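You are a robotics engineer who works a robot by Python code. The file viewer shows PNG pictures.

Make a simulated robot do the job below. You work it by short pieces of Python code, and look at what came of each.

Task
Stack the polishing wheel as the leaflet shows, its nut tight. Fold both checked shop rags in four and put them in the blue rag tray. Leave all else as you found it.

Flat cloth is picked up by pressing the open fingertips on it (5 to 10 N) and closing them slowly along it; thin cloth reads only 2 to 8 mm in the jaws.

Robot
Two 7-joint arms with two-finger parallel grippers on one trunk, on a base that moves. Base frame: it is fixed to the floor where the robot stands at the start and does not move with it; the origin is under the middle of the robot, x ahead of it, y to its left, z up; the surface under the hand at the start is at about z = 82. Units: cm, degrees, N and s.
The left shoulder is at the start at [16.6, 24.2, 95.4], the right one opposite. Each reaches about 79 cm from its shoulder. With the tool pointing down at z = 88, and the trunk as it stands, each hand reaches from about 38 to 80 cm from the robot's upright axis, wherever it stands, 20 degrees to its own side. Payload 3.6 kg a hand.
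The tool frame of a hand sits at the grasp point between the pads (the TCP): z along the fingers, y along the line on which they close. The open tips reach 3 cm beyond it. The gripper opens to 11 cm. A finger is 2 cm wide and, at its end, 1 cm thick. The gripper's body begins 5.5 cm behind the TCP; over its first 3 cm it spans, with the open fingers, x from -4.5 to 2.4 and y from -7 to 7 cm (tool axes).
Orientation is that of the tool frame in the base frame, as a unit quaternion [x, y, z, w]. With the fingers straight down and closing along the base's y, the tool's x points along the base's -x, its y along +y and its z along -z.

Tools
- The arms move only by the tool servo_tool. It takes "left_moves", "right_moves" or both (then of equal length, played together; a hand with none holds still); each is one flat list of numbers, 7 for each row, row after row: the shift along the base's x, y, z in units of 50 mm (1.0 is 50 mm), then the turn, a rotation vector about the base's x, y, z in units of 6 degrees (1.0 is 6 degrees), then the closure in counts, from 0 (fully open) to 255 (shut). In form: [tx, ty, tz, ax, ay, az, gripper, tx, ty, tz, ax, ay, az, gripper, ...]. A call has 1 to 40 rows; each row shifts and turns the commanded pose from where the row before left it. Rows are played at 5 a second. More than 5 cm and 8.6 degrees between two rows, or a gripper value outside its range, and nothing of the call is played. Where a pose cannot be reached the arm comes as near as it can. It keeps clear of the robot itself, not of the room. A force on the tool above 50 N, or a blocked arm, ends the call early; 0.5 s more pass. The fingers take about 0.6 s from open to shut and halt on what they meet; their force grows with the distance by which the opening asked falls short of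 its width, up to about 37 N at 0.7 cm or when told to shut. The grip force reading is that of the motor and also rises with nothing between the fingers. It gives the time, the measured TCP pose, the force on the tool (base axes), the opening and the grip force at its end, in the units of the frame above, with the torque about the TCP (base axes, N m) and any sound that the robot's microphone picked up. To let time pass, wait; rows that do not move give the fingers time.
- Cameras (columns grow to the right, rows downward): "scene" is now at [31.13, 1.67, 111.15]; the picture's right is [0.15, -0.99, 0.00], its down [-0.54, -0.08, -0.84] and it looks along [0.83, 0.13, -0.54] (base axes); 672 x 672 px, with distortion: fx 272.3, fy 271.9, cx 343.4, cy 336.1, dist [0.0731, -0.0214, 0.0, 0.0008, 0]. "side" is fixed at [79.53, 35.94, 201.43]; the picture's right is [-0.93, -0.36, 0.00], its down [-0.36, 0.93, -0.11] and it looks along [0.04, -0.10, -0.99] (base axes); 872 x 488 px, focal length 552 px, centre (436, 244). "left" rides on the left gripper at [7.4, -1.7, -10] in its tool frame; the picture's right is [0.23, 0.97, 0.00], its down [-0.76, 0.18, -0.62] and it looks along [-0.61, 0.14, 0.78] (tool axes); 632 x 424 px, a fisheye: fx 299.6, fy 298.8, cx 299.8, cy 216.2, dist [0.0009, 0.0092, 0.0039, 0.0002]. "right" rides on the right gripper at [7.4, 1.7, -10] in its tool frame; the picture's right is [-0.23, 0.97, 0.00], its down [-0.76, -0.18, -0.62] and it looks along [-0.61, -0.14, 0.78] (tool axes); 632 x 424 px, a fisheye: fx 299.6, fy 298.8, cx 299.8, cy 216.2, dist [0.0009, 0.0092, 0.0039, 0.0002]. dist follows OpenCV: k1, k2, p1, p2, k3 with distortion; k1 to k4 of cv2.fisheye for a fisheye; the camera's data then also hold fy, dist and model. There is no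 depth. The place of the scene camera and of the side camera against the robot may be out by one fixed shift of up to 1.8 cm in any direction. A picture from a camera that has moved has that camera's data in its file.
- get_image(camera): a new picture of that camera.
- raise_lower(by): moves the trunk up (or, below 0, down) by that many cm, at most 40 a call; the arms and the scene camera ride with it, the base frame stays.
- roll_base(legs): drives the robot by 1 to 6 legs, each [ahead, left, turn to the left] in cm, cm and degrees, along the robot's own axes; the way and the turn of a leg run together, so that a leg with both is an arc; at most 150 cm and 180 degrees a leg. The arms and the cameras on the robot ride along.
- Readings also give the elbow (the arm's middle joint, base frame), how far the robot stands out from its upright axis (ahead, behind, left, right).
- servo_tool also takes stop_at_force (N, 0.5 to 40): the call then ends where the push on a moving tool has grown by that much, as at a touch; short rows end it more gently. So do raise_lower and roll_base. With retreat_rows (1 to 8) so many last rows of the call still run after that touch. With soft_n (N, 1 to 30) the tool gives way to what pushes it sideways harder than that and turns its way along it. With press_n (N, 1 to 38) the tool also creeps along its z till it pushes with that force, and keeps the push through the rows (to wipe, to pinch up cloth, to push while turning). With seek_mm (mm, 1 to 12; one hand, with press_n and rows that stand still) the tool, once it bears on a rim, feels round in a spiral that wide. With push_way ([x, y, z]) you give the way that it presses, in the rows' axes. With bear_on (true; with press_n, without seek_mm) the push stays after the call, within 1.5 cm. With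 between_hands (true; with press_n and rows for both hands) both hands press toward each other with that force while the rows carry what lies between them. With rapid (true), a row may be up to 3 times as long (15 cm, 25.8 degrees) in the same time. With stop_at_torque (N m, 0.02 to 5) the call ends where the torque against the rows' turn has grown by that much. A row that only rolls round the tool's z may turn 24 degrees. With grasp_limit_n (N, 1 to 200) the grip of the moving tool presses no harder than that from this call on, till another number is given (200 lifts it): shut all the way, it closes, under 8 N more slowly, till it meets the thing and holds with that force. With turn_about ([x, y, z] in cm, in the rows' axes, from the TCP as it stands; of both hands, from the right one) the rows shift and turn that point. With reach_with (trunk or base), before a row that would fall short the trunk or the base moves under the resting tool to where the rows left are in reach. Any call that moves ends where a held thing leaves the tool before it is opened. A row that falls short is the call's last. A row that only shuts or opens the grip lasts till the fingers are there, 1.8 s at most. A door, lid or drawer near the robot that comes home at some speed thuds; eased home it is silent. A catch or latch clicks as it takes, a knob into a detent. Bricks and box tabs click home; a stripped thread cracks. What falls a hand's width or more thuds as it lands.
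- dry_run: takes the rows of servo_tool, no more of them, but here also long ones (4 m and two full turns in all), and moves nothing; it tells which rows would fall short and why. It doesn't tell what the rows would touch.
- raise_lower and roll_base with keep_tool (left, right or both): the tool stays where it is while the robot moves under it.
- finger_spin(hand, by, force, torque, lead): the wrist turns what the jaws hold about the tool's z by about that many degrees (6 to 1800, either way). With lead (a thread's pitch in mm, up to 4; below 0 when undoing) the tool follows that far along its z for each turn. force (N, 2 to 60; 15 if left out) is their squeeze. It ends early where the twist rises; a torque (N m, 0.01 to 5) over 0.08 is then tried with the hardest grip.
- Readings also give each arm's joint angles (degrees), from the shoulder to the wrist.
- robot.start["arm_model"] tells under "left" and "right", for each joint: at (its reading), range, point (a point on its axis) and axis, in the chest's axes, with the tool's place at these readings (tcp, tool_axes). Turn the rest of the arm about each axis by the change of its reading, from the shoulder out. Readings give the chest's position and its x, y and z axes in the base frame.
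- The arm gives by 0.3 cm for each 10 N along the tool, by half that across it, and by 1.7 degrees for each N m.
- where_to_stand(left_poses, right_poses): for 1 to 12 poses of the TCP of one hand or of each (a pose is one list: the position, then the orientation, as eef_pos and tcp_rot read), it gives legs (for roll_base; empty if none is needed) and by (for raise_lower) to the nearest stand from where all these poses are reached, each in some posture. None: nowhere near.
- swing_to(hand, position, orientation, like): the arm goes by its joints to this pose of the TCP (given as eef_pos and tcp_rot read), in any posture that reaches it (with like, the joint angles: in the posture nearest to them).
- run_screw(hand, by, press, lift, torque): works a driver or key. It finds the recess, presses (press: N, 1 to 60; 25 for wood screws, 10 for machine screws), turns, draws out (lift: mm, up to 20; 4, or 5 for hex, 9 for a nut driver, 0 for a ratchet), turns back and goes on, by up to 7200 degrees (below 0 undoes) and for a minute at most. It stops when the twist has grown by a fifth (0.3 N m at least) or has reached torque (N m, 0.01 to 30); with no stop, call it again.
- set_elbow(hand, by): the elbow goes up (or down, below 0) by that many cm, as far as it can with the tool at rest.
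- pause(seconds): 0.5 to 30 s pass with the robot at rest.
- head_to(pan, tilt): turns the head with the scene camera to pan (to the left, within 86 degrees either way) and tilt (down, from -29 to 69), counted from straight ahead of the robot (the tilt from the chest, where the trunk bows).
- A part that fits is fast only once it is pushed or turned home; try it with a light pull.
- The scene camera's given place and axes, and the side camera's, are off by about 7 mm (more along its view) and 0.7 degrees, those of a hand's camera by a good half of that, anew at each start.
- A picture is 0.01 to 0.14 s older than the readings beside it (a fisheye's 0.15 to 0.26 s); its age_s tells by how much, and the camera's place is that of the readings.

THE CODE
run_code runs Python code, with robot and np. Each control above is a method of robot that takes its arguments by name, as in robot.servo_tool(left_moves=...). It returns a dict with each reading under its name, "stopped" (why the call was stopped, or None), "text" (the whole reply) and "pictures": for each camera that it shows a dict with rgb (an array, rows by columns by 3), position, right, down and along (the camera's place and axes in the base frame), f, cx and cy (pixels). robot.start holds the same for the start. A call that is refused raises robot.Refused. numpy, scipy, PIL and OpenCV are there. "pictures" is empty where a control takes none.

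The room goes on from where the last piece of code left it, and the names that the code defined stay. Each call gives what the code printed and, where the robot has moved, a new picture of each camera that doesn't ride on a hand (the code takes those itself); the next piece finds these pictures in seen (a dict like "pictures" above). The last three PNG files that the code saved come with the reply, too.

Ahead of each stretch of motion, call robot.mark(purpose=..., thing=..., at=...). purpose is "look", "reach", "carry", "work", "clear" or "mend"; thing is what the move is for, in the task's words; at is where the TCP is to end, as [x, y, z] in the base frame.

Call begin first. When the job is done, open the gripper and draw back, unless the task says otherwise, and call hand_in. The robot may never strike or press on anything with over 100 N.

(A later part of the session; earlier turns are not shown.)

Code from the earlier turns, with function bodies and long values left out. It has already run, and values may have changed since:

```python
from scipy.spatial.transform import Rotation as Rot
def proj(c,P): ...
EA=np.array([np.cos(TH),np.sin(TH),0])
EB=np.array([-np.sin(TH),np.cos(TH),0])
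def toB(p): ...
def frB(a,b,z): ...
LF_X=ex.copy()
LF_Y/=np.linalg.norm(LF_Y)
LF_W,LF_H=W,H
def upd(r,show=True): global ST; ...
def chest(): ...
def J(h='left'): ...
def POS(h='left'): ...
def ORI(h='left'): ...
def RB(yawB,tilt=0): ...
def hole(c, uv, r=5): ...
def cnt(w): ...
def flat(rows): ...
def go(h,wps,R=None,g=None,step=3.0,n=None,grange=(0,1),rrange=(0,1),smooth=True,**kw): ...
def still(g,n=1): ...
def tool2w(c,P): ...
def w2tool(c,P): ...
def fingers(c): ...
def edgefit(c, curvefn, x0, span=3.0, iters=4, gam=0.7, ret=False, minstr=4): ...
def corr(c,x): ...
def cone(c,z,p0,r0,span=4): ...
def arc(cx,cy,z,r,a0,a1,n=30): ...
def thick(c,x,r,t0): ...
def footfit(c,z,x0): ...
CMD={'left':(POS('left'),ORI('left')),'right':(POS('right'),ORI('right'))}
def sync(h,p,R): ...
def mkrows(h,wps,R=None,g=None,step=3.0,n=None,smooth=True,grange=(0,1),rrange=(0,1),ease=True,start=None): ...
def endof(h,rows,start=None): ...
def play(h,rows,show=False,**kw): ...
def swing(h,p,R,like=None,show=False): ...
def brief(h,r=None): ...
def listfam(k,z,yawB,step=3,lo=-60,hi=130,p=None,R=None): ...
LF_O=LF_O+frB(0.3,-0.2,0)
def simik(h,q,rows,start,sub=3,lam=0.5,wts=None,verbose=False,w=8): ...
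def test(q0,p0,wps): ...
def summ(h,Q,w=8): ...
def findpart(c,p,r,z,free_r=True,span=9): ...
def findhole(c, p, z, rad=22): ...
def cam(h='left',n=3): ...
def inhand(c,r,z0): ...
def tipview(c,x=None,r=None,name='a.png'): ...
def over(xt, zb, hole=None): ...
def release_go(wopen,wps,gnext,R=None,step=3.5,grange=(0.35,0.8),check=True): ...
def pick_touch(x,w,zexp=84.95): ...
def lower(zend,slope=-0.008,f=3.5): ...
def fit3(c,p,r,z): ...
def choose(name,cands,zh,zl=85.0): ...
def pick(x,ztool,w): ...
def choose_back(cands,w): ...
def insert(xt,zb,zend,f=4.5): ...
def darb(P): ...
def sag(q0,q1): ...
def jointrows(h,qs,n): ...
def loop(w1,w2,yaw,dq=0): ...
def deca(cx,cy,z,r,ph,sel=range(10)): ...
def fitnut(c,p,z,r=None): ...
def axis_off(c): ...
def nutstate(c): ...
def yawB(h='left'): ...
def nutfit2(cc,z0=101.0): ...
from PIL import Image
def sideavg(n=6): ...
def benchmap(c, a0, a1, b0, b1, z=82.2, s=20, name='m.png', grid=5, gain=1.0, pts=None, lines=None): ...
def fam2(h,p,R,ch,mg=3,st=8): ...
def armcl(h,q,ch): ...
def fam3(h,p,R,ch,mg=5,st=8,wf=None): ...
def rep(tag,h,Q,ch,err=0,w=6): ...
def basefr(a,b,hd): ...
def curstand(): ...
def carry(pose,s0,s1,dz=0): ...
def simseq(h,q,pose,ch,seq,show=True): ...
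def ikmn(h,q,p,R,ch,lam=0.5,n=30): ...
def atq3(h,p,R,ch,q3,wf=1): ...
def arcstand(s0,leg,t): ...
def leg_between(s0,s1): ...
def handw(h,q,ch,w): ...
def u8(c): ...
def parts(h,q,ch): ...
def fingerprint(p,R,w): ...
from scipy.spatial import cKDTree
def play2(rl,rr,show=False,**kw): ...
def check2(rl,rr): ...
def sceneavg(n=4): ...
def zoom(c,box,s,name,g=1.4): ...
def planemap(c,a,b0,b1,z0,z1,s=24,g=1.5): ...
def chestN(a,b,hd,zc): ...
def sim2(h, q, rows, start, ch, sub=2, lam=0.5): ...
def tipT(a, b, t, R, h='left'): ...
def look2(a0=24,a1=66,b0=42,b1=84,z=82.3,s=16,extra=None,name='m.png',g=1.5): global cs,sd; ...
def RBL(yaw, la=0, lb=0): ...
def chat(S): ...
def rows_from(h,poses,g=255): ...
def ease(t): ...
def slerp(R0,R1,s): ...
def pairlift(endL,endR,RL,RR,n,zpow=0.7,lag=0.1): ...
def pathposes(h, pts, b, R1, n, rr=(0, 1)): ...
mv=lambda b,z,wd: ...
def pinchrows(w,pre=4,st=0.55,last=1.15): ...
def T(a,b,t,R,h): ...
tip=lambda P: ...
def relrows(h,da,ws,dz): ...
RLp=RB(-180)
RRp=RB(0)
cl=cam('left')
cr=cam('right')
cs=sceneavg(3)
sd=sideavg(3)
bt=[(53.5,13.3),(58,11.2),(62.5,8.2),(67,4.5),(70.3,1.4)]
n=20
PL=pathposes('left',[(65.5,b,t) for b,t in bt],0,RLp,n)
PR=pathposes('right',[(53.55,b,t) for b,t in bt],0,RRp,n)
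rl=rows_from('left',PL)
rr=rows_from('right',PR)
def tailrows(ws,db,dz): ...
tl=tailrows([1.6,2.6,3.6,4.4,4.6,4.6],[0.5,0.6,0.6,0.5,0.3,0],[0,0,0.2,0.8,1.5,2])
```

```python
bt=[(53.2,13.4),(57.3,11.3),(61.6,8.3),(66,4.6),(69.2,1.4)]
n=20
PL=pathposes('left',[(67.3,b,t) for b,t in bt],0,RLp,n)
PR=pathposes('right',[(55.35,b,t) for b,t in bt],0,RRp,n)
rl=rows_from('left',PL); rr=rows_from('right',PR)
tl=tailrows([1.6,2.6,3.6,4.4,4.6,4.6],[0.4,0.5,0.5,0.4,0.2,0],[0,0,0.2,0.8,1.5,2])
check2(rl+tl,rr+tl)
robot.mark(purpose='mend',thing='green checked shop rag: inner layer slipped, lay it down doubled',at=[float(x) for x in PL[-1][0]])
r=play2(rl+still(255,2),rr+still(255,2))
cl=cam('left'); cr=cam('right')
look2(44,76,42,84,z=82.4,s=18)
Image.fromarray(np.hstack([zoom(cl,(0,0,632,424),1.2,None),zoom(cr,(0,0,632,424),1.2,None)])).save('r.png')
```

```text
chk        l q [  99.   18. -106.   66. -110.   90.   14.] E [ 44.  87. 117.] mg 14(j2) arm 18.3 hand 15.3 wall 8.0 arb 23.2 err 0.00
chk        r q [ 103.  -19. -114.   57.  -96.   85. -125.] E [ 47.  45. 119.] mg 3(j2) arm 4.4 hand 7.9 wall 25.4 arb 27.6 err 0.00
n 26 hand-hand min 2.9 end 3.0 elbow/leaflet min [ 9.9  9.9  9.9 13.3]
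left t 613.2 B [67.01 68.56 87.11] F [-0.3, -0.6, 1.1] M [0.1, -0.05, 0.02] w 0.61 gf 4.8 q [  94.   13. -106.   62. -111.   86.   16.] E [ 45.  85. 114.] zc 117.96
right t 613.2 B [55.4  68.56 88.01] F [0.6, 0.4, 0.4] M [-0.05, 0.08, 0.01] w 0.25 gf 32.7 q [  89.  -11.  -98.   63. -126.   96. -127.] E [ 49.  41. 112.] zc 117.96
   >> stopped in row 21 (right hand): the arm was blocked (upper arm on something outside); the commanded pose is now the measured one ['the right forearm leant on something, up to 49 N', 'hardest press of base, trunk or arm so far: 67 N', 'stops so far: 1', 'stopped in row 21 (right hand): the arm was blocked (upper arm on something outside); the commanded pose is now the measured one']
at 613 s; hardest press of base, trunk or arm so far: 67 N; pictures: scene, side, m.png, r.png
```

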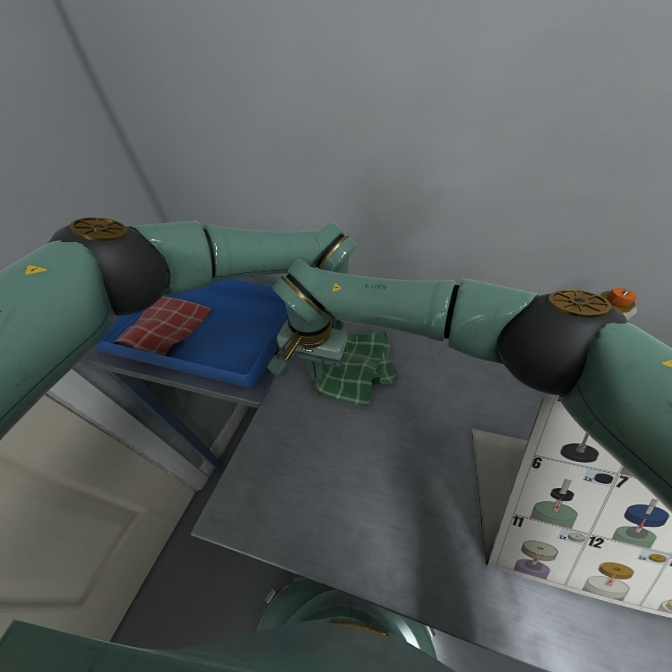

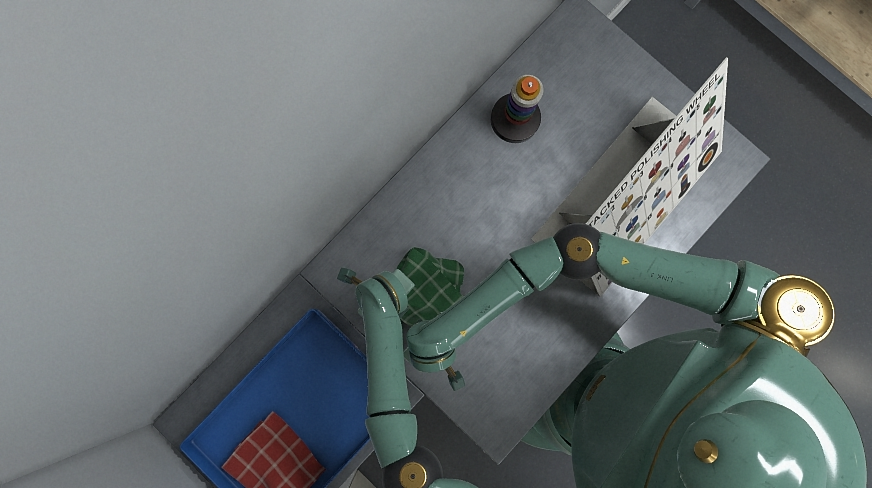

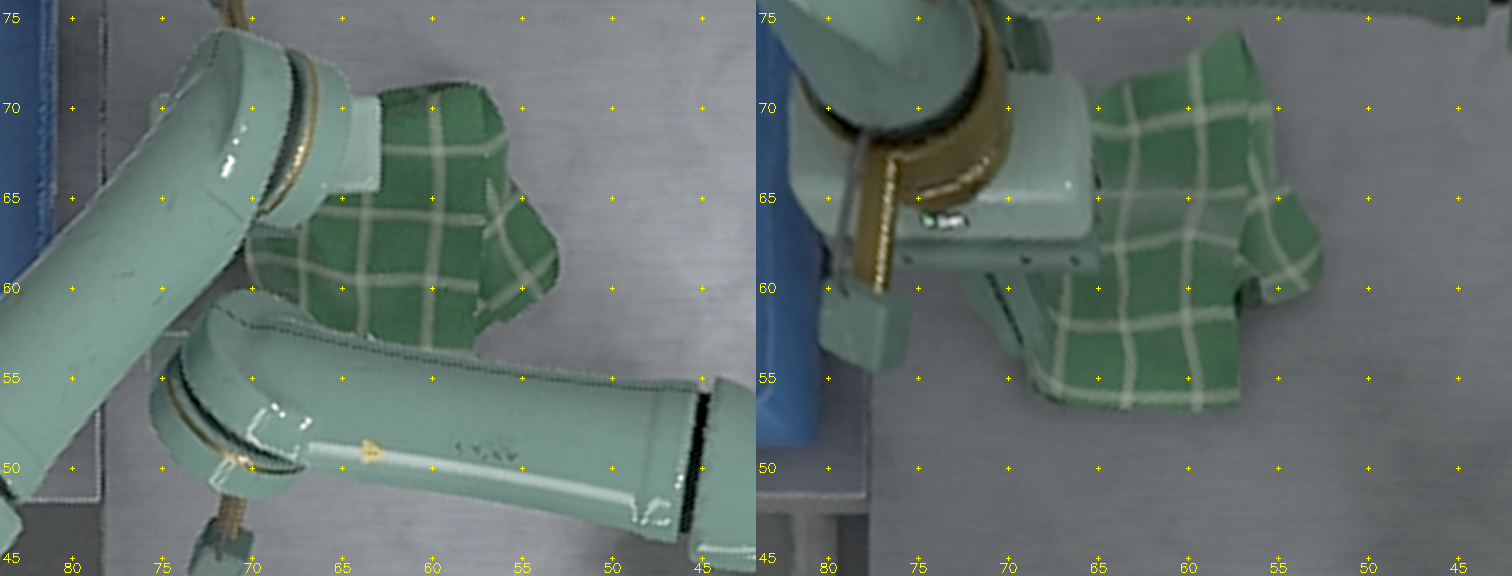

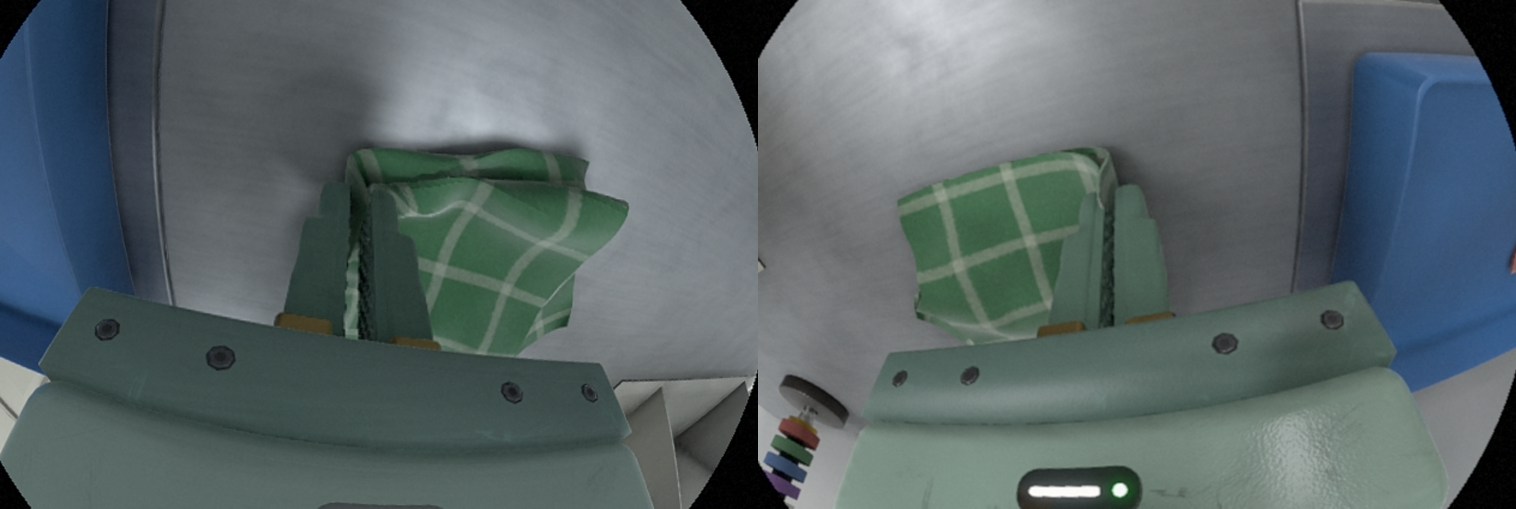

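```python
print(r['text'])
print(parts('right',J('right'),chest()))
robot.mark(purpose='mend',thing='right elbow off the leaflet',at=[float(x) for x in POS('right')])
r=upd(robot.set_elbow(hand='right',by=6),False); brief('right',r); brief('left')
CMD['right']=(POS('right'),ORI('right')); CMD['left']=(POS('left'),ORI('left'))
print(parts('right',J('right'),chest()))
```

```text
time: 613.2
left_eef_pos: [87.75, 38.62, 87.11]
left_tcp_rot: [0.982, -0.191, 0.001, 0.001]
left_contact_force: [-0.3, -0.6, 1.1]
left_moment: [0.1, -0.05, 0.02]
left_grip_width: 0.61
left_gripper_force: 4.8
left_joint angles: [94.3, 13.2, -106.3, 61.7, -110.7, 86.2, 16.3]
left_elbow: [73.0, 61.81, 114.39]
right_eef_pos: [76.97, 42.95, 88.01]
right_tcp_rot: [0.19, 0.982, -0.002, 0.009]
right_contact_force: [0.6, 0.4, 0.4]
right_moment: [-0.05, 0.08, 0.01]
right_grip_width: 0.25
right_gripper_force: 32.7
right_joint angles: [88.8, -11.1, -97.7, 63.0, -126.2, 96.2, -126.8]
right_elbow: [60.38, 19.7, 112.01]
left joints allow a turn about the tool's z of: [170.0, -160.0]
right joints allow a turn about the tool's z of: [310.0, -30.0]
the right forearm leant on something, up to 49 N
trunk travel left (down, up): [-29.3, 47.1]
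robot x, y, heading: [28.59, 43.98, -15.0]
stands out: [69.0, 32.0, 36.0, 30.0]
chest position: [33.62, 42.86, 117.96]
chest axes: [[0.955, -0.2553, -0.1512], [0.2581, 0.9661, -0.001], [0.1464, -0.0381, 0.9885]]
head pan, tilt: [8.0, 47.9]
hardest press of base, trunk or arm so far: 67 N
stops so far: 1
stopped in row 21 (right hand): the arm was blocked (upper arm on something outside); the commanded pose is now the measured one
[ 5.3  5.3  5.3 12. ]
right t 613.9 B [55.65 68.54 87.93] F [0.7, 0.5, 0.0] M [-0.07, 0.1, 0.01] w 0.25 gf 32.9 q [  90.  -11. -100.   63. -123.   94. -126.] E [ 49.  41. 113.] zc 117.88
   >> None ['right hand out of reach, approached as far as the arm can: row 1', 'the right forearm leant on something, up to 38 N', 'hardest press of base, trunk or arm so far: 67 N', 'stops so far: 1']
left t 613.9 B [67.25 68.55 87.07] F [-0.3, -0.4, 0.8] M [0.06, -0.04, 0.01] w 0.61 gf 5.2 q [  95.   13. -106.   62. -111.   86.   16.] E [ 45.  85. 114.] zc 117.88
[ 5.6  5.6  5.6 12.2]
at 614 s; hardest press of base, trunk or arm so far: 67 N; pictures: scene, side
```

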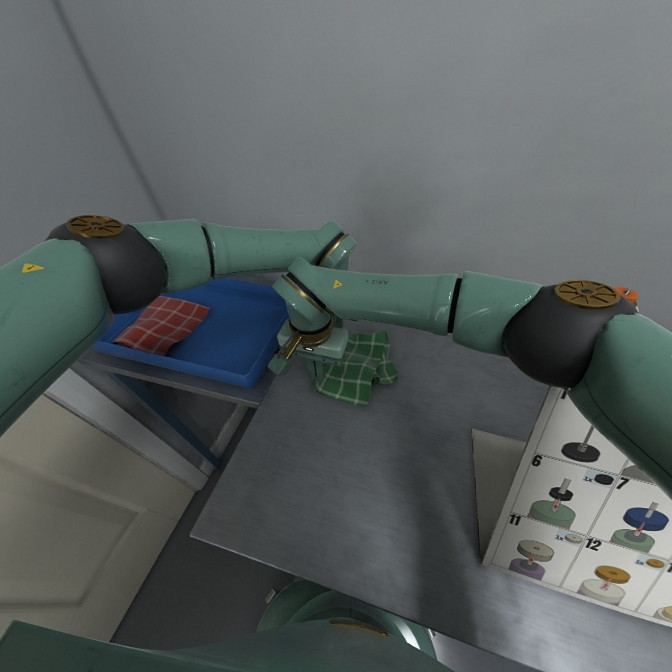

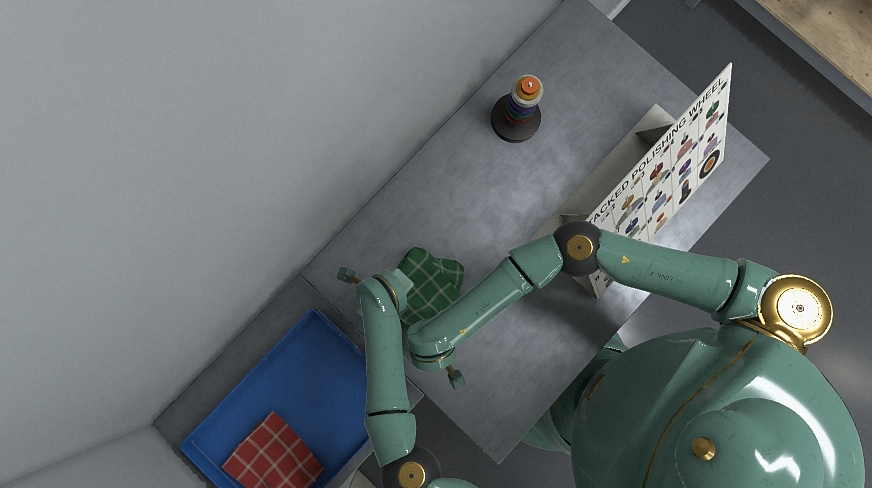

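```python
tl=tailrows([2.2,3.8,4.6,4.6,4.6,4.6,4.6,4.6],[0]*8,[0.15,0.4,1.0,1.8,2.4,2.6,2.2,1.4])
ch=chest(); Q,_,e=sim2('right',J('right'),tl,CMD['right'],ch)
for q in Q: print(q.round(0),parts('right',q,ch))
robot.mark(purpose='clear',thing='green checked shop rag; right elbow off the leaflet',at=[float(x) for x in POS('right')+np.array([0,0,12])])
r=play2(tl,tl)
CMD['right']=(POS('right'),ORI('right')); CMD['left']=(POS('left'),ORI('left'))
print(parts('right',J('right'),chest()))
cl=cam('left'); cr=cam('right')
look2(44,76,42,84,z=82.4,s=18)
i1=benchmap(u8(cl),48,76,48,78,z=82.4,s=24,name=None,gain=1.5)
i2=benchmap(u8(cr),48,76,48,78,z=82.7,s=24,name=None,gain=1.5)
Image.fromarray(np.hstack([i1,i2])).save('r.png')
```

```text
[  91.  -11. -100.   64. -123.   94. -125.] [ 5.7  5.7  5.7 12.2]
[  91.  -11. -100.   64. -123.   95. -126.] [ 5.8  5.8  5.8 12.3]
[  92.  -11.  -99.   65. -122.   96. -126.] [ 6.3  6.3  6.3 12.5]
[  94.  -10.  -98.   66. -122.   97. -126.] [ 7.1  7.1  7.1 12.9]
[  97.  -10.  -97.   67. -121.   99. -126.] [ 8.4  8.4  8.4 13.7]
[ 100.  -10.  -96.   68. -119.  102. -127.] [ 9.9  9.9  9.9 14.7]
[ 102.  -10.  -95.   68. -118.  104. -128.] [11.2 11.2 11.2 15.8]
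[ 104.  -10.  -95.   68. -117.  105. -129.] [12.  12.1 12.1 16.5]
left t 616.6 B [67.24 68.45 98.93] F [-0.4, -0.5, 0.6] M [0.07, -0.04, 0.0] w 4.61 gf 0.0 q [ 108.   16. -105.   67. -107.   98.   13.] E [ 44.  86. 122.] zc 117.9
right t 616.6 B [55.7  68.56 99.8 ] F [0.8, 0.6, 0.1] M [-0.08, 0.1, -0.01] w 4.54 gf 0.0 q [ 105.  -10.  -96.   68. -116.  104. -129.] E [ 49.  40. 120.] zc 117.9
   >> None ['the right forearm leant on something, up to 7 N', 'hardest press of base, trunk or arm so far: 67 N', 'stops so far: 1']
[12.4 12.4 12.4 16.7]
at 617 s; hardest press of base, trunk or arm so far: 67 N; pictures: scene, side, m.png, r.png
```

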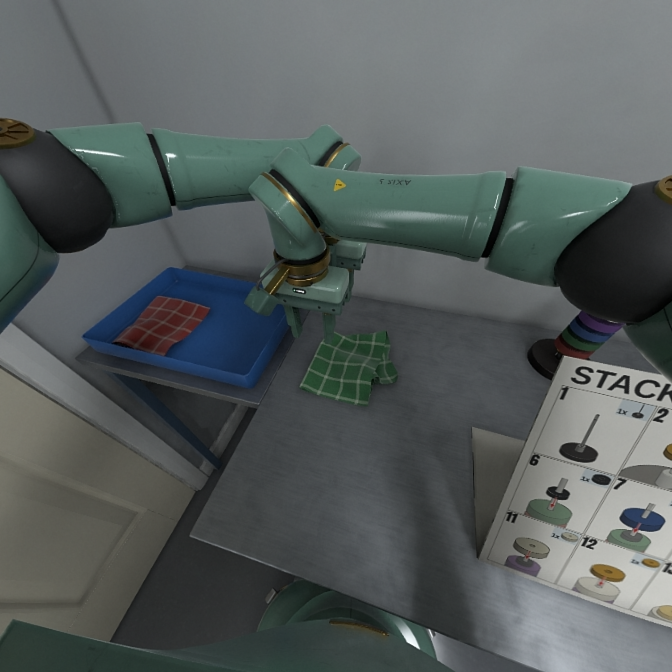

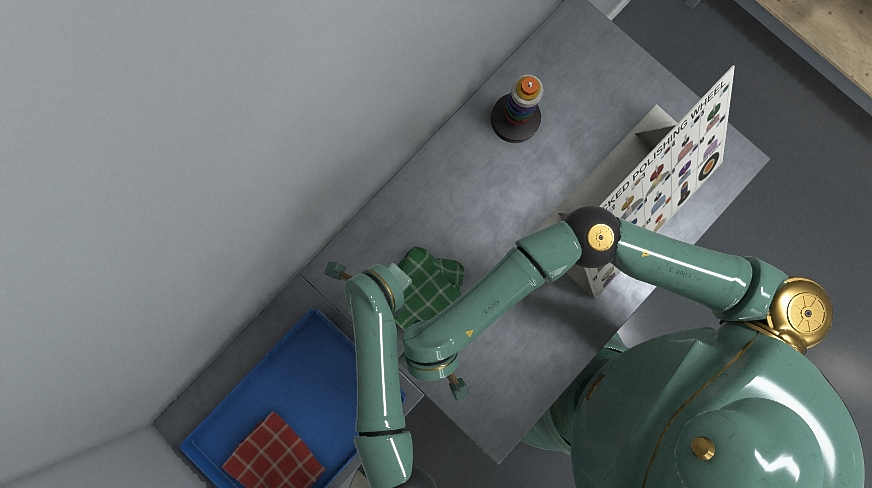

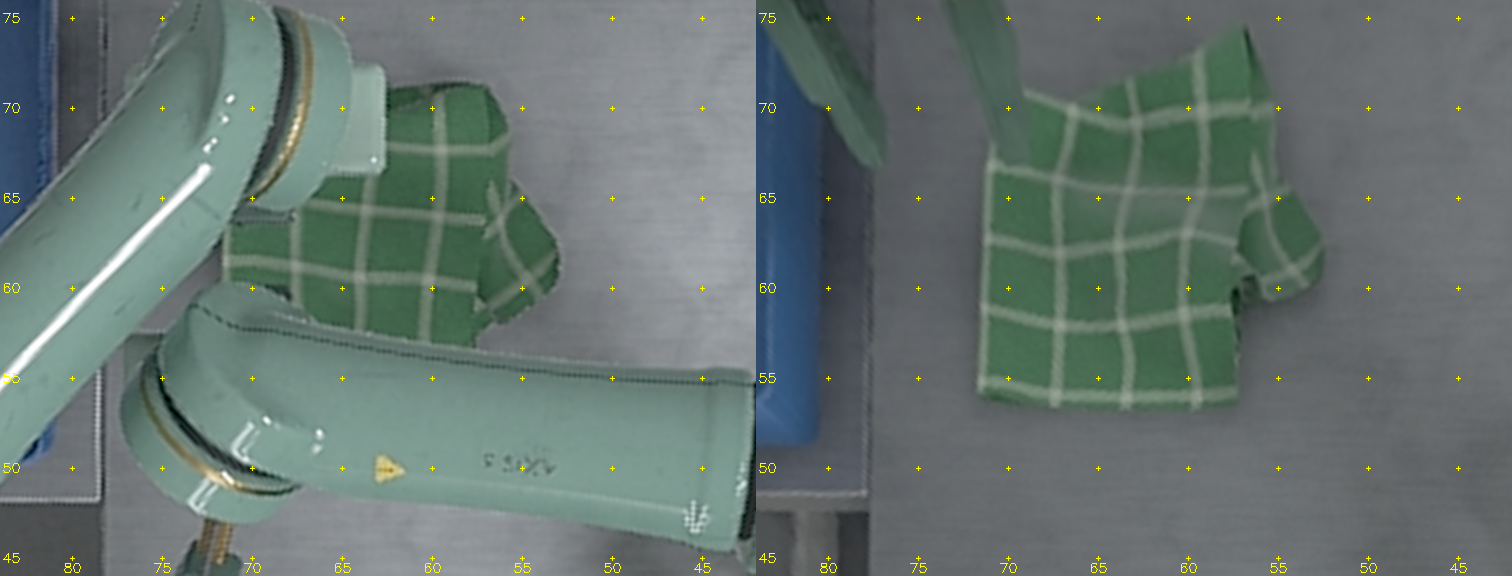

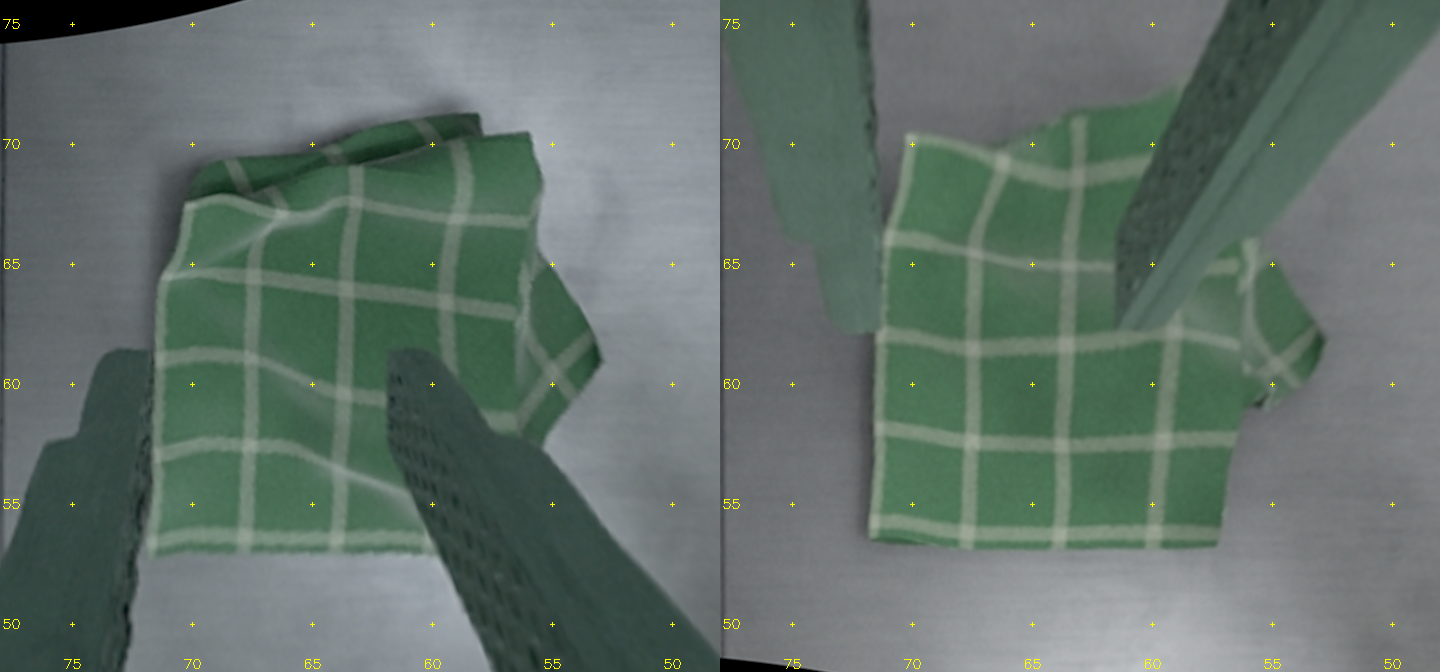

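```python
def ray(c,u,v,z):
    from scipy.optimize import least_squares
    f=lambda x:(proj(c,np.array([frB(x[0],x[1],z)]))[0]-[u,v])
    return least_squares(f,[50,30]).x.round(1)
print('side: top-right before',ray(sd,725,52,108.3),'now',ray(sd,734,66,108.3))
print('side: plate far-right before',ray(sd,651,95,82),'now',ray(sd,657,104,82))
print('side: front-left before',ray(sd,598,290,82),'now',ray(sd,594,297,82))
print('scene: top-left before',ray(cs,572,356,108.3),'now',ray(cs,563,356,108.3))
print('scene: plate far-left before',ray(cs,476,426,82),'now',ray(cs,472,428,82))
Image.fromarray(np.hstack([zoom(cr,(180,40,400,260),3.4,None,1.6),zoom(cs,(290,315,410,415),7.48,None,1.6)[:748]])).save('r.png')
Image.fromarray(zoom(cs,(450,330,672,620),3,None,1.3)).save('s.png')
```

```text
side: top-right before [52.  -4.2] now [49.2 -3.3]
side: plate far-right before [55.7 -4.1] now [53.3 -3.4]
side: front-left before [35.7 36.9] now [35.3 38.6]
scene: top-left before [50.9 37.1] now [50.6 38. ]
scene: plate far-left before [55.1 37.2] now [54.5 37.9]
at 617 s; hardest press of base, trunk or arm so far: 67 N; pictures: r.png, s.png
```

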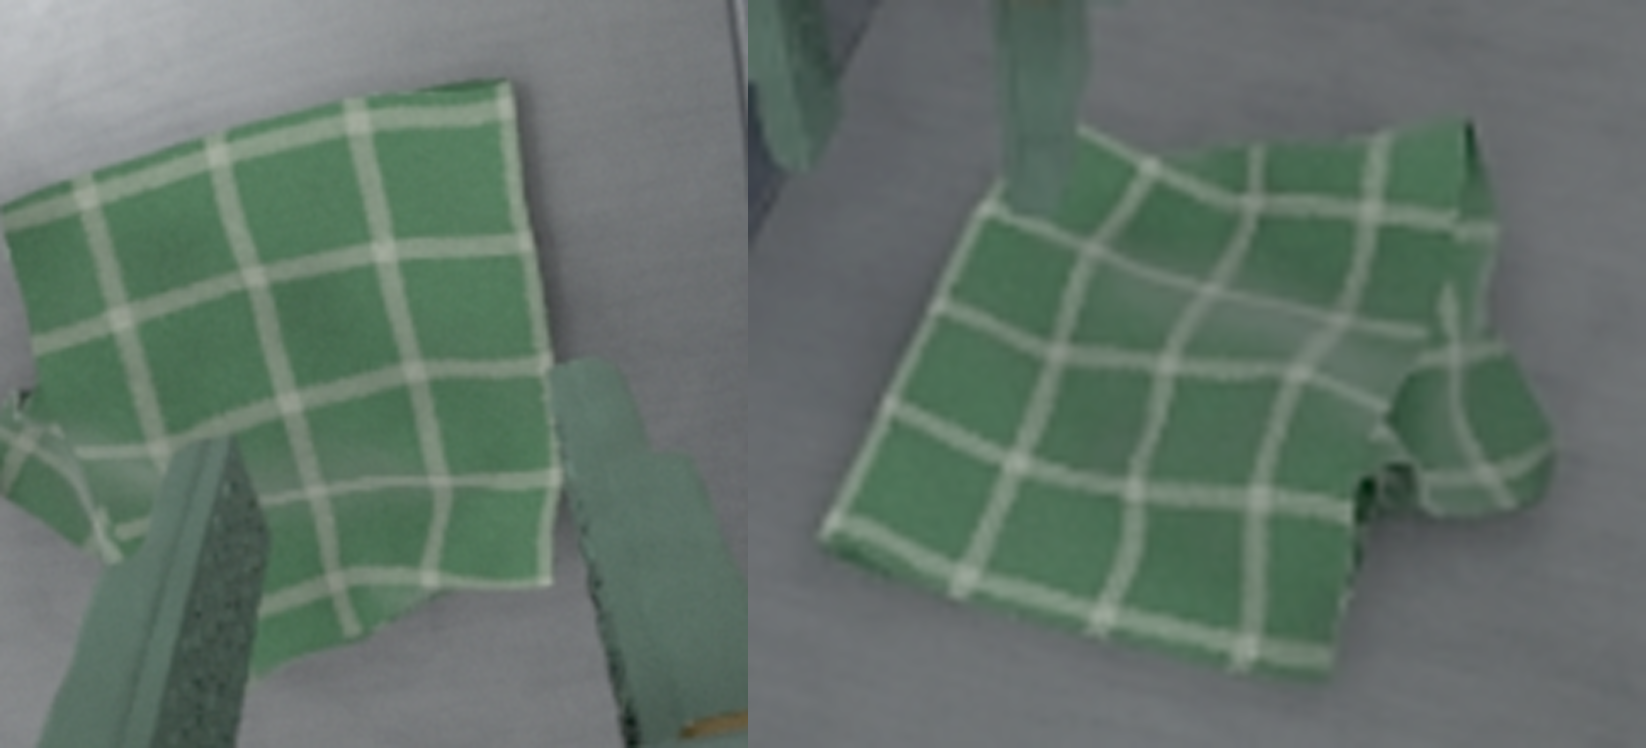

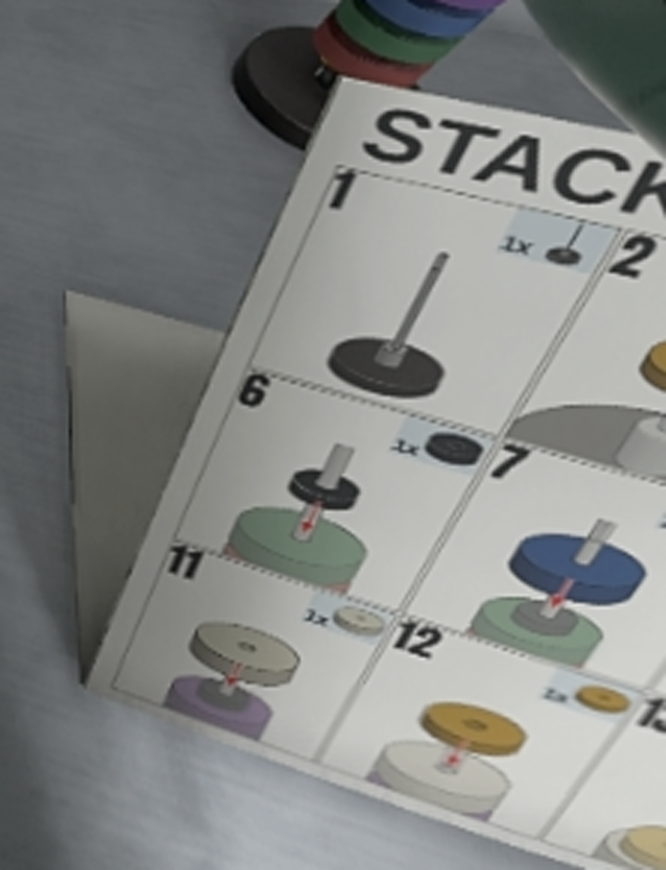

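```python
print(toB(LF_O),LF_X,LF_W,LF_H)
LF_O0=LF_O.copy(); LF_X0=LF_X.copy()
LF_O=LF_O0+(-0.4*np.array(EA)+1.1*np.array(EB))
print(toB(LF_O),toB(LF_O+LF_X*LF_W),toB(LF_O+LF_Y*LF_H),toB(LF_O+LF_Y*LF_H+LF_X*LF_W))
def spinrows(h,wps,dyaw,R1=None,n=14,g=None,start=None):
    # path with a pure roll about the (vertical) tool z
    rows=mkrows(h,wps,None,g=g,n=n,start=start)
    for x in rows: x[5]=dyaw/n/6
    return rows
ch0=chest()
for dz in (0,7):
    ch=(ch0[0]+np.array([0,0,dz]),ch0[1]); print('--- trunk +',dz)
    for h,b,yaw in (('left',70,-90),('right',58.5,-260)):
        st=(CMD[h][0]+np.array([0,0,dz]),CMD[h][1]); q=J(h)
        rows=spinrows(h,[frB(56,b-2 if h=='right' else 76,97)],yaw-(0 if h=='right' else -180),n=32,start=st)
        Q,pose,e=sim2(h,q,rows,st,ch); rep('turn',h,Q,ch,e); q=Q[-1]; R0=pose[1]
        for tag,w in (('pinch',(56.3,b,0.3)),('hang',(45,b,30)),('away',(69,b,13)),('land',(55,b,1))):
            rows=mkrows(h,[tipT(*w,R0,h)],R0,start=pose); Q,pose,e=sim2(h,q,rows,pose,ch); q=Q[-1]; rep(tag,h,Q,ch,e)
            if h=='right': print('      ',np.min([parts('right',x,ch) for x in Q],0))
```

```text
[ 50.21  37.78 108.27] [-0.34 -0.94  0.  ] 41.66567960145973 30.603220418772928
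[ 49.81  38.88 108.27] [ 51.08  -2.77 108.27] [34.81 38.42 81.6 ] [36.08 -3.23 81.6 ]
--- trunk + 0
turn       l q [ 103.   42.  -98.  105. -120.  101.  114.] E [ 37.  98. 119.] mg 39(j2) arm 29.7 hand 27.1 wall 8.2 arb 38.5 err 0.00
pinch      l q [  88.   30. -100.   97. -128.   90.  125.] E [ 41.  93. 112.] mg 36(j5) arm 26.0 hand 27.8 wall 22.0 arb 44.5 err 0.00
hang       l q [ 123.   40.  -84.  120. -105.  122.  124.] E [ 36.  97. 128.] mg 23(j4) arm 25.5 hand 26.6 wall 22.5 arb 44.7 err 0.00
away       l q [ 102.   15.  -98.   61. -116.  103.   96.] E [ 45.  86. 119.] mg 25(j4) arm 30.0 hand 27.3 wall 9.3 arb 42.0 err 0.00
land       l q [  89.   32. -101.  101. -129.   91.  127.] E [ 40.  94. 112.] mg 35(j5) arm 25.7 hand 27.4 wall 10.5 arb 42.0 err 0.00
turn       r q [  78.   10.  -67.   95. -163.  139.  111.] E [ 50.  29. 108.] mg 1(j5) arm -5.2 hand 7.8 wall 18.3 arb 27.7 err 0.00
pinch      r q [  67.    7.  -73.   85. -164.  121.  116.] E [ 48.  31. 102.] mg 0(j5) arm -4.9 hand 8.1 wall 21.6 arb 27.7 err 0.00
       [0.6 0.6 0.6 3.7]
hang       r q [ 102.    3.  -62.  103. -147.  157.  123.] E [ 51.  33. 121.] mg 1(j5) arm -5.2 hand 8.8 wall 22.1 arb 29.0 err 0.00
       [0.3 0.3 0.3 2.8]
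away       r q [  89.   -2.  -69.   50. -153.  123.   93.] E [ 51.  36. 114.] mg 9(j6) arm -0.2 hand 11.7 wall 8.9 arb 25.7 err 0.00
       [ 5.3  5.3  5.3 10.5]
land       r q [  68.    8.  -74.   89. -163.  122.  119.] E [ 48.  30. 102.] mg 1(j5) arm -5.2 hand 10.9 wall 10.1 arb 25.6 err 0.00
       [0.3 0.3 0.3 4.6]
--- trunk + 7
turn       l q [  94.   41.  -99.  102. -125.   94.  117.] E [ 38.  98. 122.] mg 39(j2) arm 31.4 hand 27.3 wall 8.2 arb 40.0 err 0.00
pinch      l q [  80.   28. -101.   89. -132.   83.  125.] E [ 40.  92. 115.] mg 32(j5) arm 26.0 hand 27.8 wall 22.0 arb 44.5 err 0.00
hang       l q [ 113.   41.  -86.  126. -112.  115.  131.] E [ 37.  98. 131.] mg 18(j4) arm 25.5 hand 26.6 wall 22.5 arb 44.7 err 0.00
away       l q [  94.   14.  -98.   58. -118.   96.   99.] E [ 45.  85. 122.] mg 20(j4) arm 30.0 hand 27.3 wall 9.3 arb 42.0 err 0.00
land       l q [  81.   29. -102.   94. -133.   84.  128.] E [ 40.  93. 115.] mg 31(j5) arm 25.7 hand 27.4 wall 10.5 arb 42.0 err 0.00
turn       r q [  71.   11.  -70.   92. -164.  128.  114.] E [ 49.  29. 111.] mg 0(j5) arm -2.6 hand 7.8 wall 18.3 arb 27.7 err 0.00
pinch      r q [  61.    6.  -74.   77. -164.  109.  118.] E [ 46.  31. 106.] mg 0(j5) arm -4.3 hand 8.1 wall 21.6 arb 27.7 err 0.00
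       [2.5 2.5 0.  2. ]
hang       r q [  93.    4.  -66.  109. -150.  150.  129.] E [ 51.  33. 122.] mg 0(j5) arm -4.3 hand 8.8 wall 22.1 arb 29.0 err 0.00
       [2.5 2.5 0.1 1.4]
away       r q [  82.   -3.  -70.   48. -153.  114.   96.] E [ 50.  36. 117.] mg 10(j5) arm 2.9 hand 11.7 wall 8.9 arb 25.7 err 0.00
       [ 8.4  8.4  8.4 11.3]
land       r q [  62.    7.  -76.   81. -164.  111.  120.] E [ 46.  31. 106.] mg 0(j5) arm -4.5 hand 10.9 wall 10.1 arb 25.6 err 0.00
       [2.6 2.6 0.  2.1]
at 617 s; hardest press of base, trunk or arm so far: 67 N; pictures: none, as the robot has not moved
```

```python
ch=chest()
def RL_(yaw,lc,lr):
    # tool down at yaw; wrist leaned by lc along the closing axis (away from the robot) and lr along the crease (to the left)
    ph=np.radians(yaw+90); c=np.cos(ph)*np.array(EA)+np.sin(ph)*np.array(EB); s=-np.sin(ph)*np.array(EA)+np.cos(ph)*np.array(EB)
    return Rot.from_rotvec(-np.radians(lr)*c)*Rot.from_rotvec(np.radians(lc)*s)*RB(yaw)
for yl,lcl,lrl,yr,lcr,lrr in((-80,6,18,-80,6,-18),(-80,0,18,-80,0,-18),(-80,6,15,-80,6,-22),(-90,6,15,-90,6,-20),(-85,6,18,-100,6,-15)):
    RLj=RL_(yl,lcl,lrl); RRj=RL_(yr,lcr,lrr)
    pl=tipT(68.3,69.2,0.4,RLj,'left'); pr=tipT(70.7,59.2,0.4,RRj,'right')
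    out=[]
    for h,p,R,q3 in(('left',pl,RLj,-98),('right',pr,RRj,-118)):
        q=atq3(h,p,R,ch,q3); out.append(q)
        if q is not None: rep('y%d'%yl,h,np.array([q]),ch)
        else: print(h,'no')
    if all(o is not None for o in out):
        print('   gap',round(cKDTree(handw('left',out[0],ch,4.2)).query(handw('right',out[1],ch,4.2))[0].min(),1),parts('right',out[1],ch), 'L hand lowest z over tray side',min([x[2] for x in handw('left',out[0],ch,4.2) if toB(x)[1]>79] or [999]))
```

```text
y-80       l q [ 87.  17. -98.  51. -96.  82.  97.] E [ 44.  87. 111.] mg 40(j2) arm 36.5 hand 35.2 wall 8.9 arb 44.1 err 0.00
right no
y-80       l q [  87.   22.  -98.   62. -100.   73.  108.] E [ 43.  89. 111.] mg 45(j2) arm 35.2 hand 34.7 wall 10.0 arb 44.0 err 0.00
y-80       r q [  93.   -1. -118.   39.  -73.   69.  -82.] E [ 51.  35. 113.] mg 22(j2) arm -0.4 hand 22.8 wall 6.5 arb 25.1 err 0.00
   gap 3.6 [5.1 5.1 5.1 9.6] L hand lowest z over tray side 89.20001464686129
y-80       l q [ 88.  16. -98.  50. -99.  84.  99.] E [ 44.  86. 111.] mg 39(j2) arm 35.6 hand 34.9 wall 8.8 arb 43.6 err 0.00
right no
y-90       l q [  87.   13.  -98.   44. -100.   89.   84.] E [ 44.  84. 111.] mg 36(j2) arm 35.8 hand 35.7 wall 8.5 arb 43.3 err 0.00
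y-90       r q [  92.   -3. -118.   33.  -69.   74.  -80.] E [ 50.  36. 112.] mg 20(j2) arm -1.3 hand 23.4 wall 6.1 arb 24.5 err 0.00
   gap 3.1 [4.2 4.2 4.2 9.4] L hand lowest z over tray side 89.71915491415348
y-85       l q [ 87.  15. -98.  47. -96.  84.  90.] E [ 44.  86. 111.] mg 38(j2) arm 36.7 hand 35.7 wall 8.7 arb 44.0 err 0.00
y-85       r q [  93.   -3. -118.   37.  -75.   72.  -63.] E [ 50.  36. 113.] mg 20(j2) arm -0.6 hand 23.1 wall 6.4 arb 25.7 err 0.00
   gap 3.1 [4.9 4.9 4.9 9.5] L hand lowest z over tray side 89.0640889389141
at 617 s; hardest press of base, trunk or arm so far: 67 N; pictures: none, as the robot has not moved
```

```python
def chatS(S):
    c=chest(); G=carry((c[0],Rot.from_matrix(c[1])),curstand(),S); return (G[0],G[1].as_matrix())
print(curstand())
for S in((4.3,57.8,7),(4.3,57.8,12)):
    ch=chatS(S); print('---',S, np.hypot(31-S[0],75-S[1]))
    # right
    pose=carry(CMD['right'],curstand(),S); q=J('right')
    rows=mkrows('right',[frB(46,59,97)],RB(4),start=pose); Q,pose,e=sim2('right',q,rows,pose,ch); q=Q[-1]; rep('aside','right',Q,ch,e); print('      ',np.min([parts('right',x,ch) for x in Q],0))
    for q3 in (None,-116):
        q1=q if q3 is None else atq3('right',pose[0],pose[1],ch,q3); p1=pose; print(' q3',q1[2].round(0))
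        for tag,w in(('pinch',(48.8,59.5,0.4)),('hang',(48.5,55,17)),('lay',(48.5,72,1.3))):
            rows=mkrows('right',[tipT(*w,RB(0),'right')],RB(0),start=p1); Q,p1,e=sim2('right',q1,rows,p1,ch); q1=Q[-1]; rep(tag,'right',Q,ch,e); print('      ',np.min([parts('right',x,ch) for x in Q],0))
    pose=carry(CMD['left'],curstand(),S); q=J('left')
    simseq('left',q,pose,ch,[('press',[(59,68.3,85.2)],RB(-90)),('turn',[(60.6,69,85.2)],RB(-190)),('pinch',[(60,59.7,85.3)],RB(-176)),('hang',[(60.3,55,102)],RB(-180)),('lay',[(60.3,72,86.3)],RB(-180)),('taco',[(54,65,85.3)],RB(-180)),('tray',[(58,80,96),(61,91.5,86.2)],RB(-180))])
```

```text
(np.float64(10.145122424189784), np.float64(51.4681405434294), 6.999999999999998)
--- (4.3, 57.8, 7) 31.76051007147083
aside      r q [ 103.   21.  -97.  109. -120.  101. -120.] E [ 46.  30. 119.] mg 16(j2) arm 5.7 hand 13.2 wall 31.4 arb 37.4 err 0.00
       [11.8 11.8 10.2 10.2]
 q3 -97.0
pinch      r q [  90.   18. -103.   97. -127.   91. -118.] E [ 45.  32. 112.] mg 36(j4) arm -2.0 hand 13.3 wall 32.0 arb 36.1 err 0.00
       [6.2 6.2 2.5 2.5]
hang       r q [ 109.   28.  -95.  109. -115.  105. -125.] E [ 44.  26. 122.] mg 35(j4) arm -1.6 hand 9.1 wall 32.0 arb 33.8 err 0.00
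       [6.7 6.7 2.9 2.9]
lay        r q [  90.   -5. -101.   73. -124.   93. -121.] E [ 44.  44. 112.] mg 18(j2) arm 2.1 hand 10.2 wall 32.3 arb 34.4 err 0.00
       [7.6 7.6 7.6 9.5]
 q3 -116.0
pinch      r q [ 106.   11. -123.   97. -106.   68. -109.] E [ 46.  35. 120.] mg 24(j3) arm 3.3 hand 13.2 wall 31.9 arb 36.1 err 0.00
       [12.1 12.1  7.8  7.8]
hang       r q [ 126.   24. -115.  109.  -94.   83. -121.] E [ 43.  28. 130.] mg 25(j3) arm 4.0 hand 9.1 wall 31.9 arb 33.7 err 0.00
       [13.  13.   8.5  8.5]
lay        r q [ 102.  -10. -118.   73.  -99.   75. -115.] E [ 44.  46. 118.] mg 13(j2) arm 7.9 hand 10.2 wall 32.2 arb 34.3 err 0.00
       [13.4 13.4 13.4 14.7]
press      l q [  88.    8.  -99.   64. -122.   91.  114.] E [ 39.  88. 111.] mg 31(j2) arm 25.1 hand 26.9 wall 13.9 arb 42.0 err 0.00
turn       l q [  93.    5. -108.   58. -110.   85.   12.] E [ 40.  87. 113.] mg 28(j2) arm 25.1 hand 26.6 wall 14.1 arb 39.6 err 0.00
pinch      l q [  90.  -10. -106.   45. -111.   88.   27.] E [ 39.  78. 112.] mg 13(j2) arm 17.5 hand 19.0 wall 14.3 arb 31.0 err 0.00
hang       l q [ 108.  -17. -103.   38. -105.  106.   14.] E [ 39.  74. 122.] mg 6(j2) arm 15.6 hand 12.1 wall 15.0 arb 27.7 err 0.00
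lay        l q [  94.   11. -107.   64. -112.   86.   21.] E [ 39.  90. 114.] mg 8(j2) arm 17.3 hand 12.9 wall 15.0 arb 28.4 err 0.00
taco       l q [  93.    8. -107.   78. -117.   85.   39.] E [ 39.  88. 114.] mg 31(j2) arm 20.7 hand 20.7 wall 16.2 arb 38.2 err 0.00
tray       l q [  95.   31. -109.   62. -107.   83.   -0.] E [ 35. 100. 115.] mg 33(j2) arm 21.7 hand 21.5 wall 14.3 arb 39.1 err 0.00
--- (4.3, 57.8, 12) 31.76051007147083
aside      r q [ 103.   27.  -97.  114. -120.  101. -117.] E [ 47.  30. 119.] mg 16(j2) arm 5.5 hand 13.2 wall 32.7 arb 37.4 err 0.00
       [11.2 11.2 10.  10. ]
 q3 -97.0
pinch      r q [  90.   25. -103.  103. -129.   91. -114.] E [ 47.  32. 112.] mg 31(j4) arm -2.4 hand 13.3 wall 32.0 arb 36.1 err 0.00
       [5.  5.  1.8 2.1]
hang       r q [ 109.   35.  -95.  115. -115.  106. -122.] E [ 46.  26. 122.] mg 29(j4) arm -1.9 hand 9.1 wall 32.0 arb 33.8 err 0.00
       [5.7 5.7 2.6 2.6]
lay        r q [  90.    2. -101.   80. -125.   93. -116.] E [ 46.  44. 112.] mg 25(j2) arm 1.0 hand 10.2 wall 32.3 arb 34.4 err 0.00
       [6.5 6.5 6.5 9.5]
 q3 -116.0
pinch      r q [ 105.   19. -122.  103. -110.   70. -105.] E [ 48.  35. 119.] mg 25(j3) arm 3.0 hand 13.2 wall 31.9 arb 36.1 err 0.00
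       [11.3 11.3  7.5  7.5]
hang       r q [ 127.   31. -116.  115.  -97.   85. -117.] E [ 44.  28. 130.] mg 25(j3) arm 3.7 hand 9.1 wall 31.9 arb 33.7 err 0.00
       [12.2 12.2  8.2  8.1]
lay        r q [ 102.   -2. -117.   80. -102.   75. -110.] E [ 46.  46. 118.] mg 21(j2) arm 7.0 hand 10.2 wall 32.2 arb 34.3 err 0.00
       [12.5 12.5 12.5 14.5]
press      l q [  88.   -1. -100.   54. -120.   91.  108.] E [ 37.  86. 111.] mg 22(j2) arm 25.1 hand 26.9 wall 15.6 arb 42.0 err 0.00
turn       l q [  91.   -4. -107.   47. -110.   86.    4.] E [ 37.  84. 113.] mg 19(j2) arm 25.1 hand 26.6 wall 14.1 arb 39.5 err 0.00
pinch      l q [  88.  -23. -107.   26. -110.   90.   15.] E [ 36.  74. 111.] mg 0(j2) arm 17.5 hand 19.0 wall 14.3 arb 31.0 err 0.00
hang       l q [  99.  -23.  -72.   29. -145.  116.    8.] E [ 37.  74. 118.] mg 0(j2) arm 15.6 hand 12.5 wall 13.8 arb 28.3 err 4.84
lay        l q [  87.    4.  -91.   50. -127.   97.    5.] E [ 37.  89. 111.] mg 0(j2) arm 20.6 hand 16.2 wall 13.5 arb 31.1 err 0.35
taco       l q [  85.    5.  -92.   70. -132.   99.   24.] E [ 36.  89. 110.] mg 28(j2) arm 23.8 hand 23.7 wall 14.8 arb 40.3 err 0.00
tray       l q [  88.   20.  -91.   42. -122.   95.  -18.] E [ 34.  97. 112.] mg 30(j2) arm 24.8 hand 24.6 wall 12.8 arb 41.3 err 0.00
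at 617 s; hardest press of base, trunk or arm so far: 67 N; pictures: none, as the robot has not moved
```

```python
S=(4.3,57.8,7); leg=leg_between(curstand(),S); print(leg)
robot.mark(purpose='mend',thing='green checked shop rag: stand clear of the leaflet for the regrip',at=[float(x) for x in carry(CMD['left'],curstand(),S)[0]])
r=upd(robot.roll_base(legs=[leg]),False); brief('left'); brief('right',r); print(curstand())
CMD['right']=(POS('right'),ORI('right')); CMD['left']=(POS('left'),ORI('left'))
ch=chest()
n=18
rr=mkrows('right',[frB(47.5,66,100),frB(45.5,60.5,99)],RB(4),n=12)
rl=mkrows('left',[frB(61.3,73.5,97),frB(59.05,68.3,90.5)],RB(-90),n=n,g=cnt(6.5),rrange=(0.15,1))
check2(rl,rr)
```

```text
[-5.0, 7.0, 0.0]
left t 618.1 B [61.32 74.79 98.96] F [0.1, -0.2, 0.9] M [0.03, 0.02, 0.01] w 4.61 gf 0.0 q [ 108.   16. -105.   67. -107.   98.   13.] E [ 38.  92. 122.] zc 117.92
right t 618.1 B [49.75 74.87 99.82] F [0.6, 0.7, -0.2] M [-0.09, 0.08, -0.01] w 4.54 gf 0.0 q [ 105.  -10.  -95.   68. -116.  104. -129.] E [ 44.  46. 120.] zc 117.92
   >> None ['hardest press of base, trunk or arm so far: 67 N', 'stops so far: 1']
(np.float64(4.344420493607169), np.float64(57.69381778470485), 6.799999999999999)
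chk        l q [  94.    9.  -98.   68. -120.   96.  113.] E [ 39.  89. 115.] mg 32(j2) arm 24.9 hand 26.3 wall 13.9 arb 41.7 err 0.00
chk        r q [ 104.   18.  -95.  108. -118.  103. -120.] E [ 46.  32. 120.] mg 15(j2) arm 7.3 hand 14.8 wall 31.2 arb 39.0 err 0.00
n 18 hand-hand min 2.9 end 5.0 elbow/leaflet min [12.8 12.8 11.8 11.9]
at 618 s; hardest press of base, trunk or arm so far: 67 N; pictures: scene, side
```

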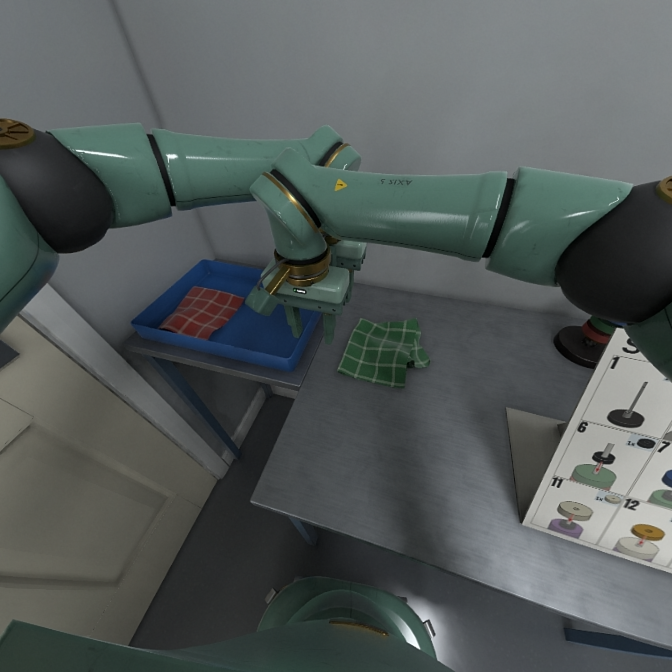

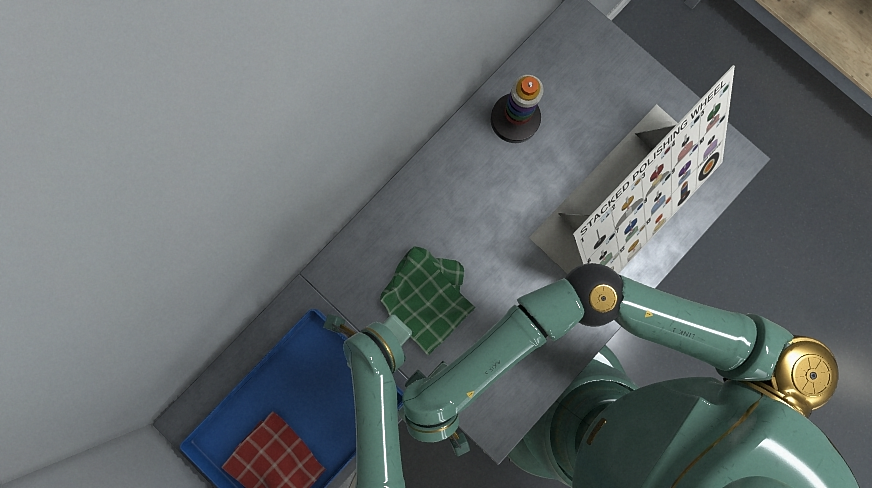

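```python
fp=fingerprint(frB(59.05,68.3,85),RB(-90),6.5)
look2(48,76,48,78,z=82.4,s=24,extra=fp)
cl=cam('left'); cr=cam('right')
Image.fromarray(np.hstack([zoom(cl,(300,60,560,320),2.6,None,1.6),zoom(cr,(60,120,320,380),2.6,None,1.6)])).save('r.png')
```

```text
at 618 s; hardest press of base, trunk or arm so far: 67 N; pictures: m.png, r.png
```

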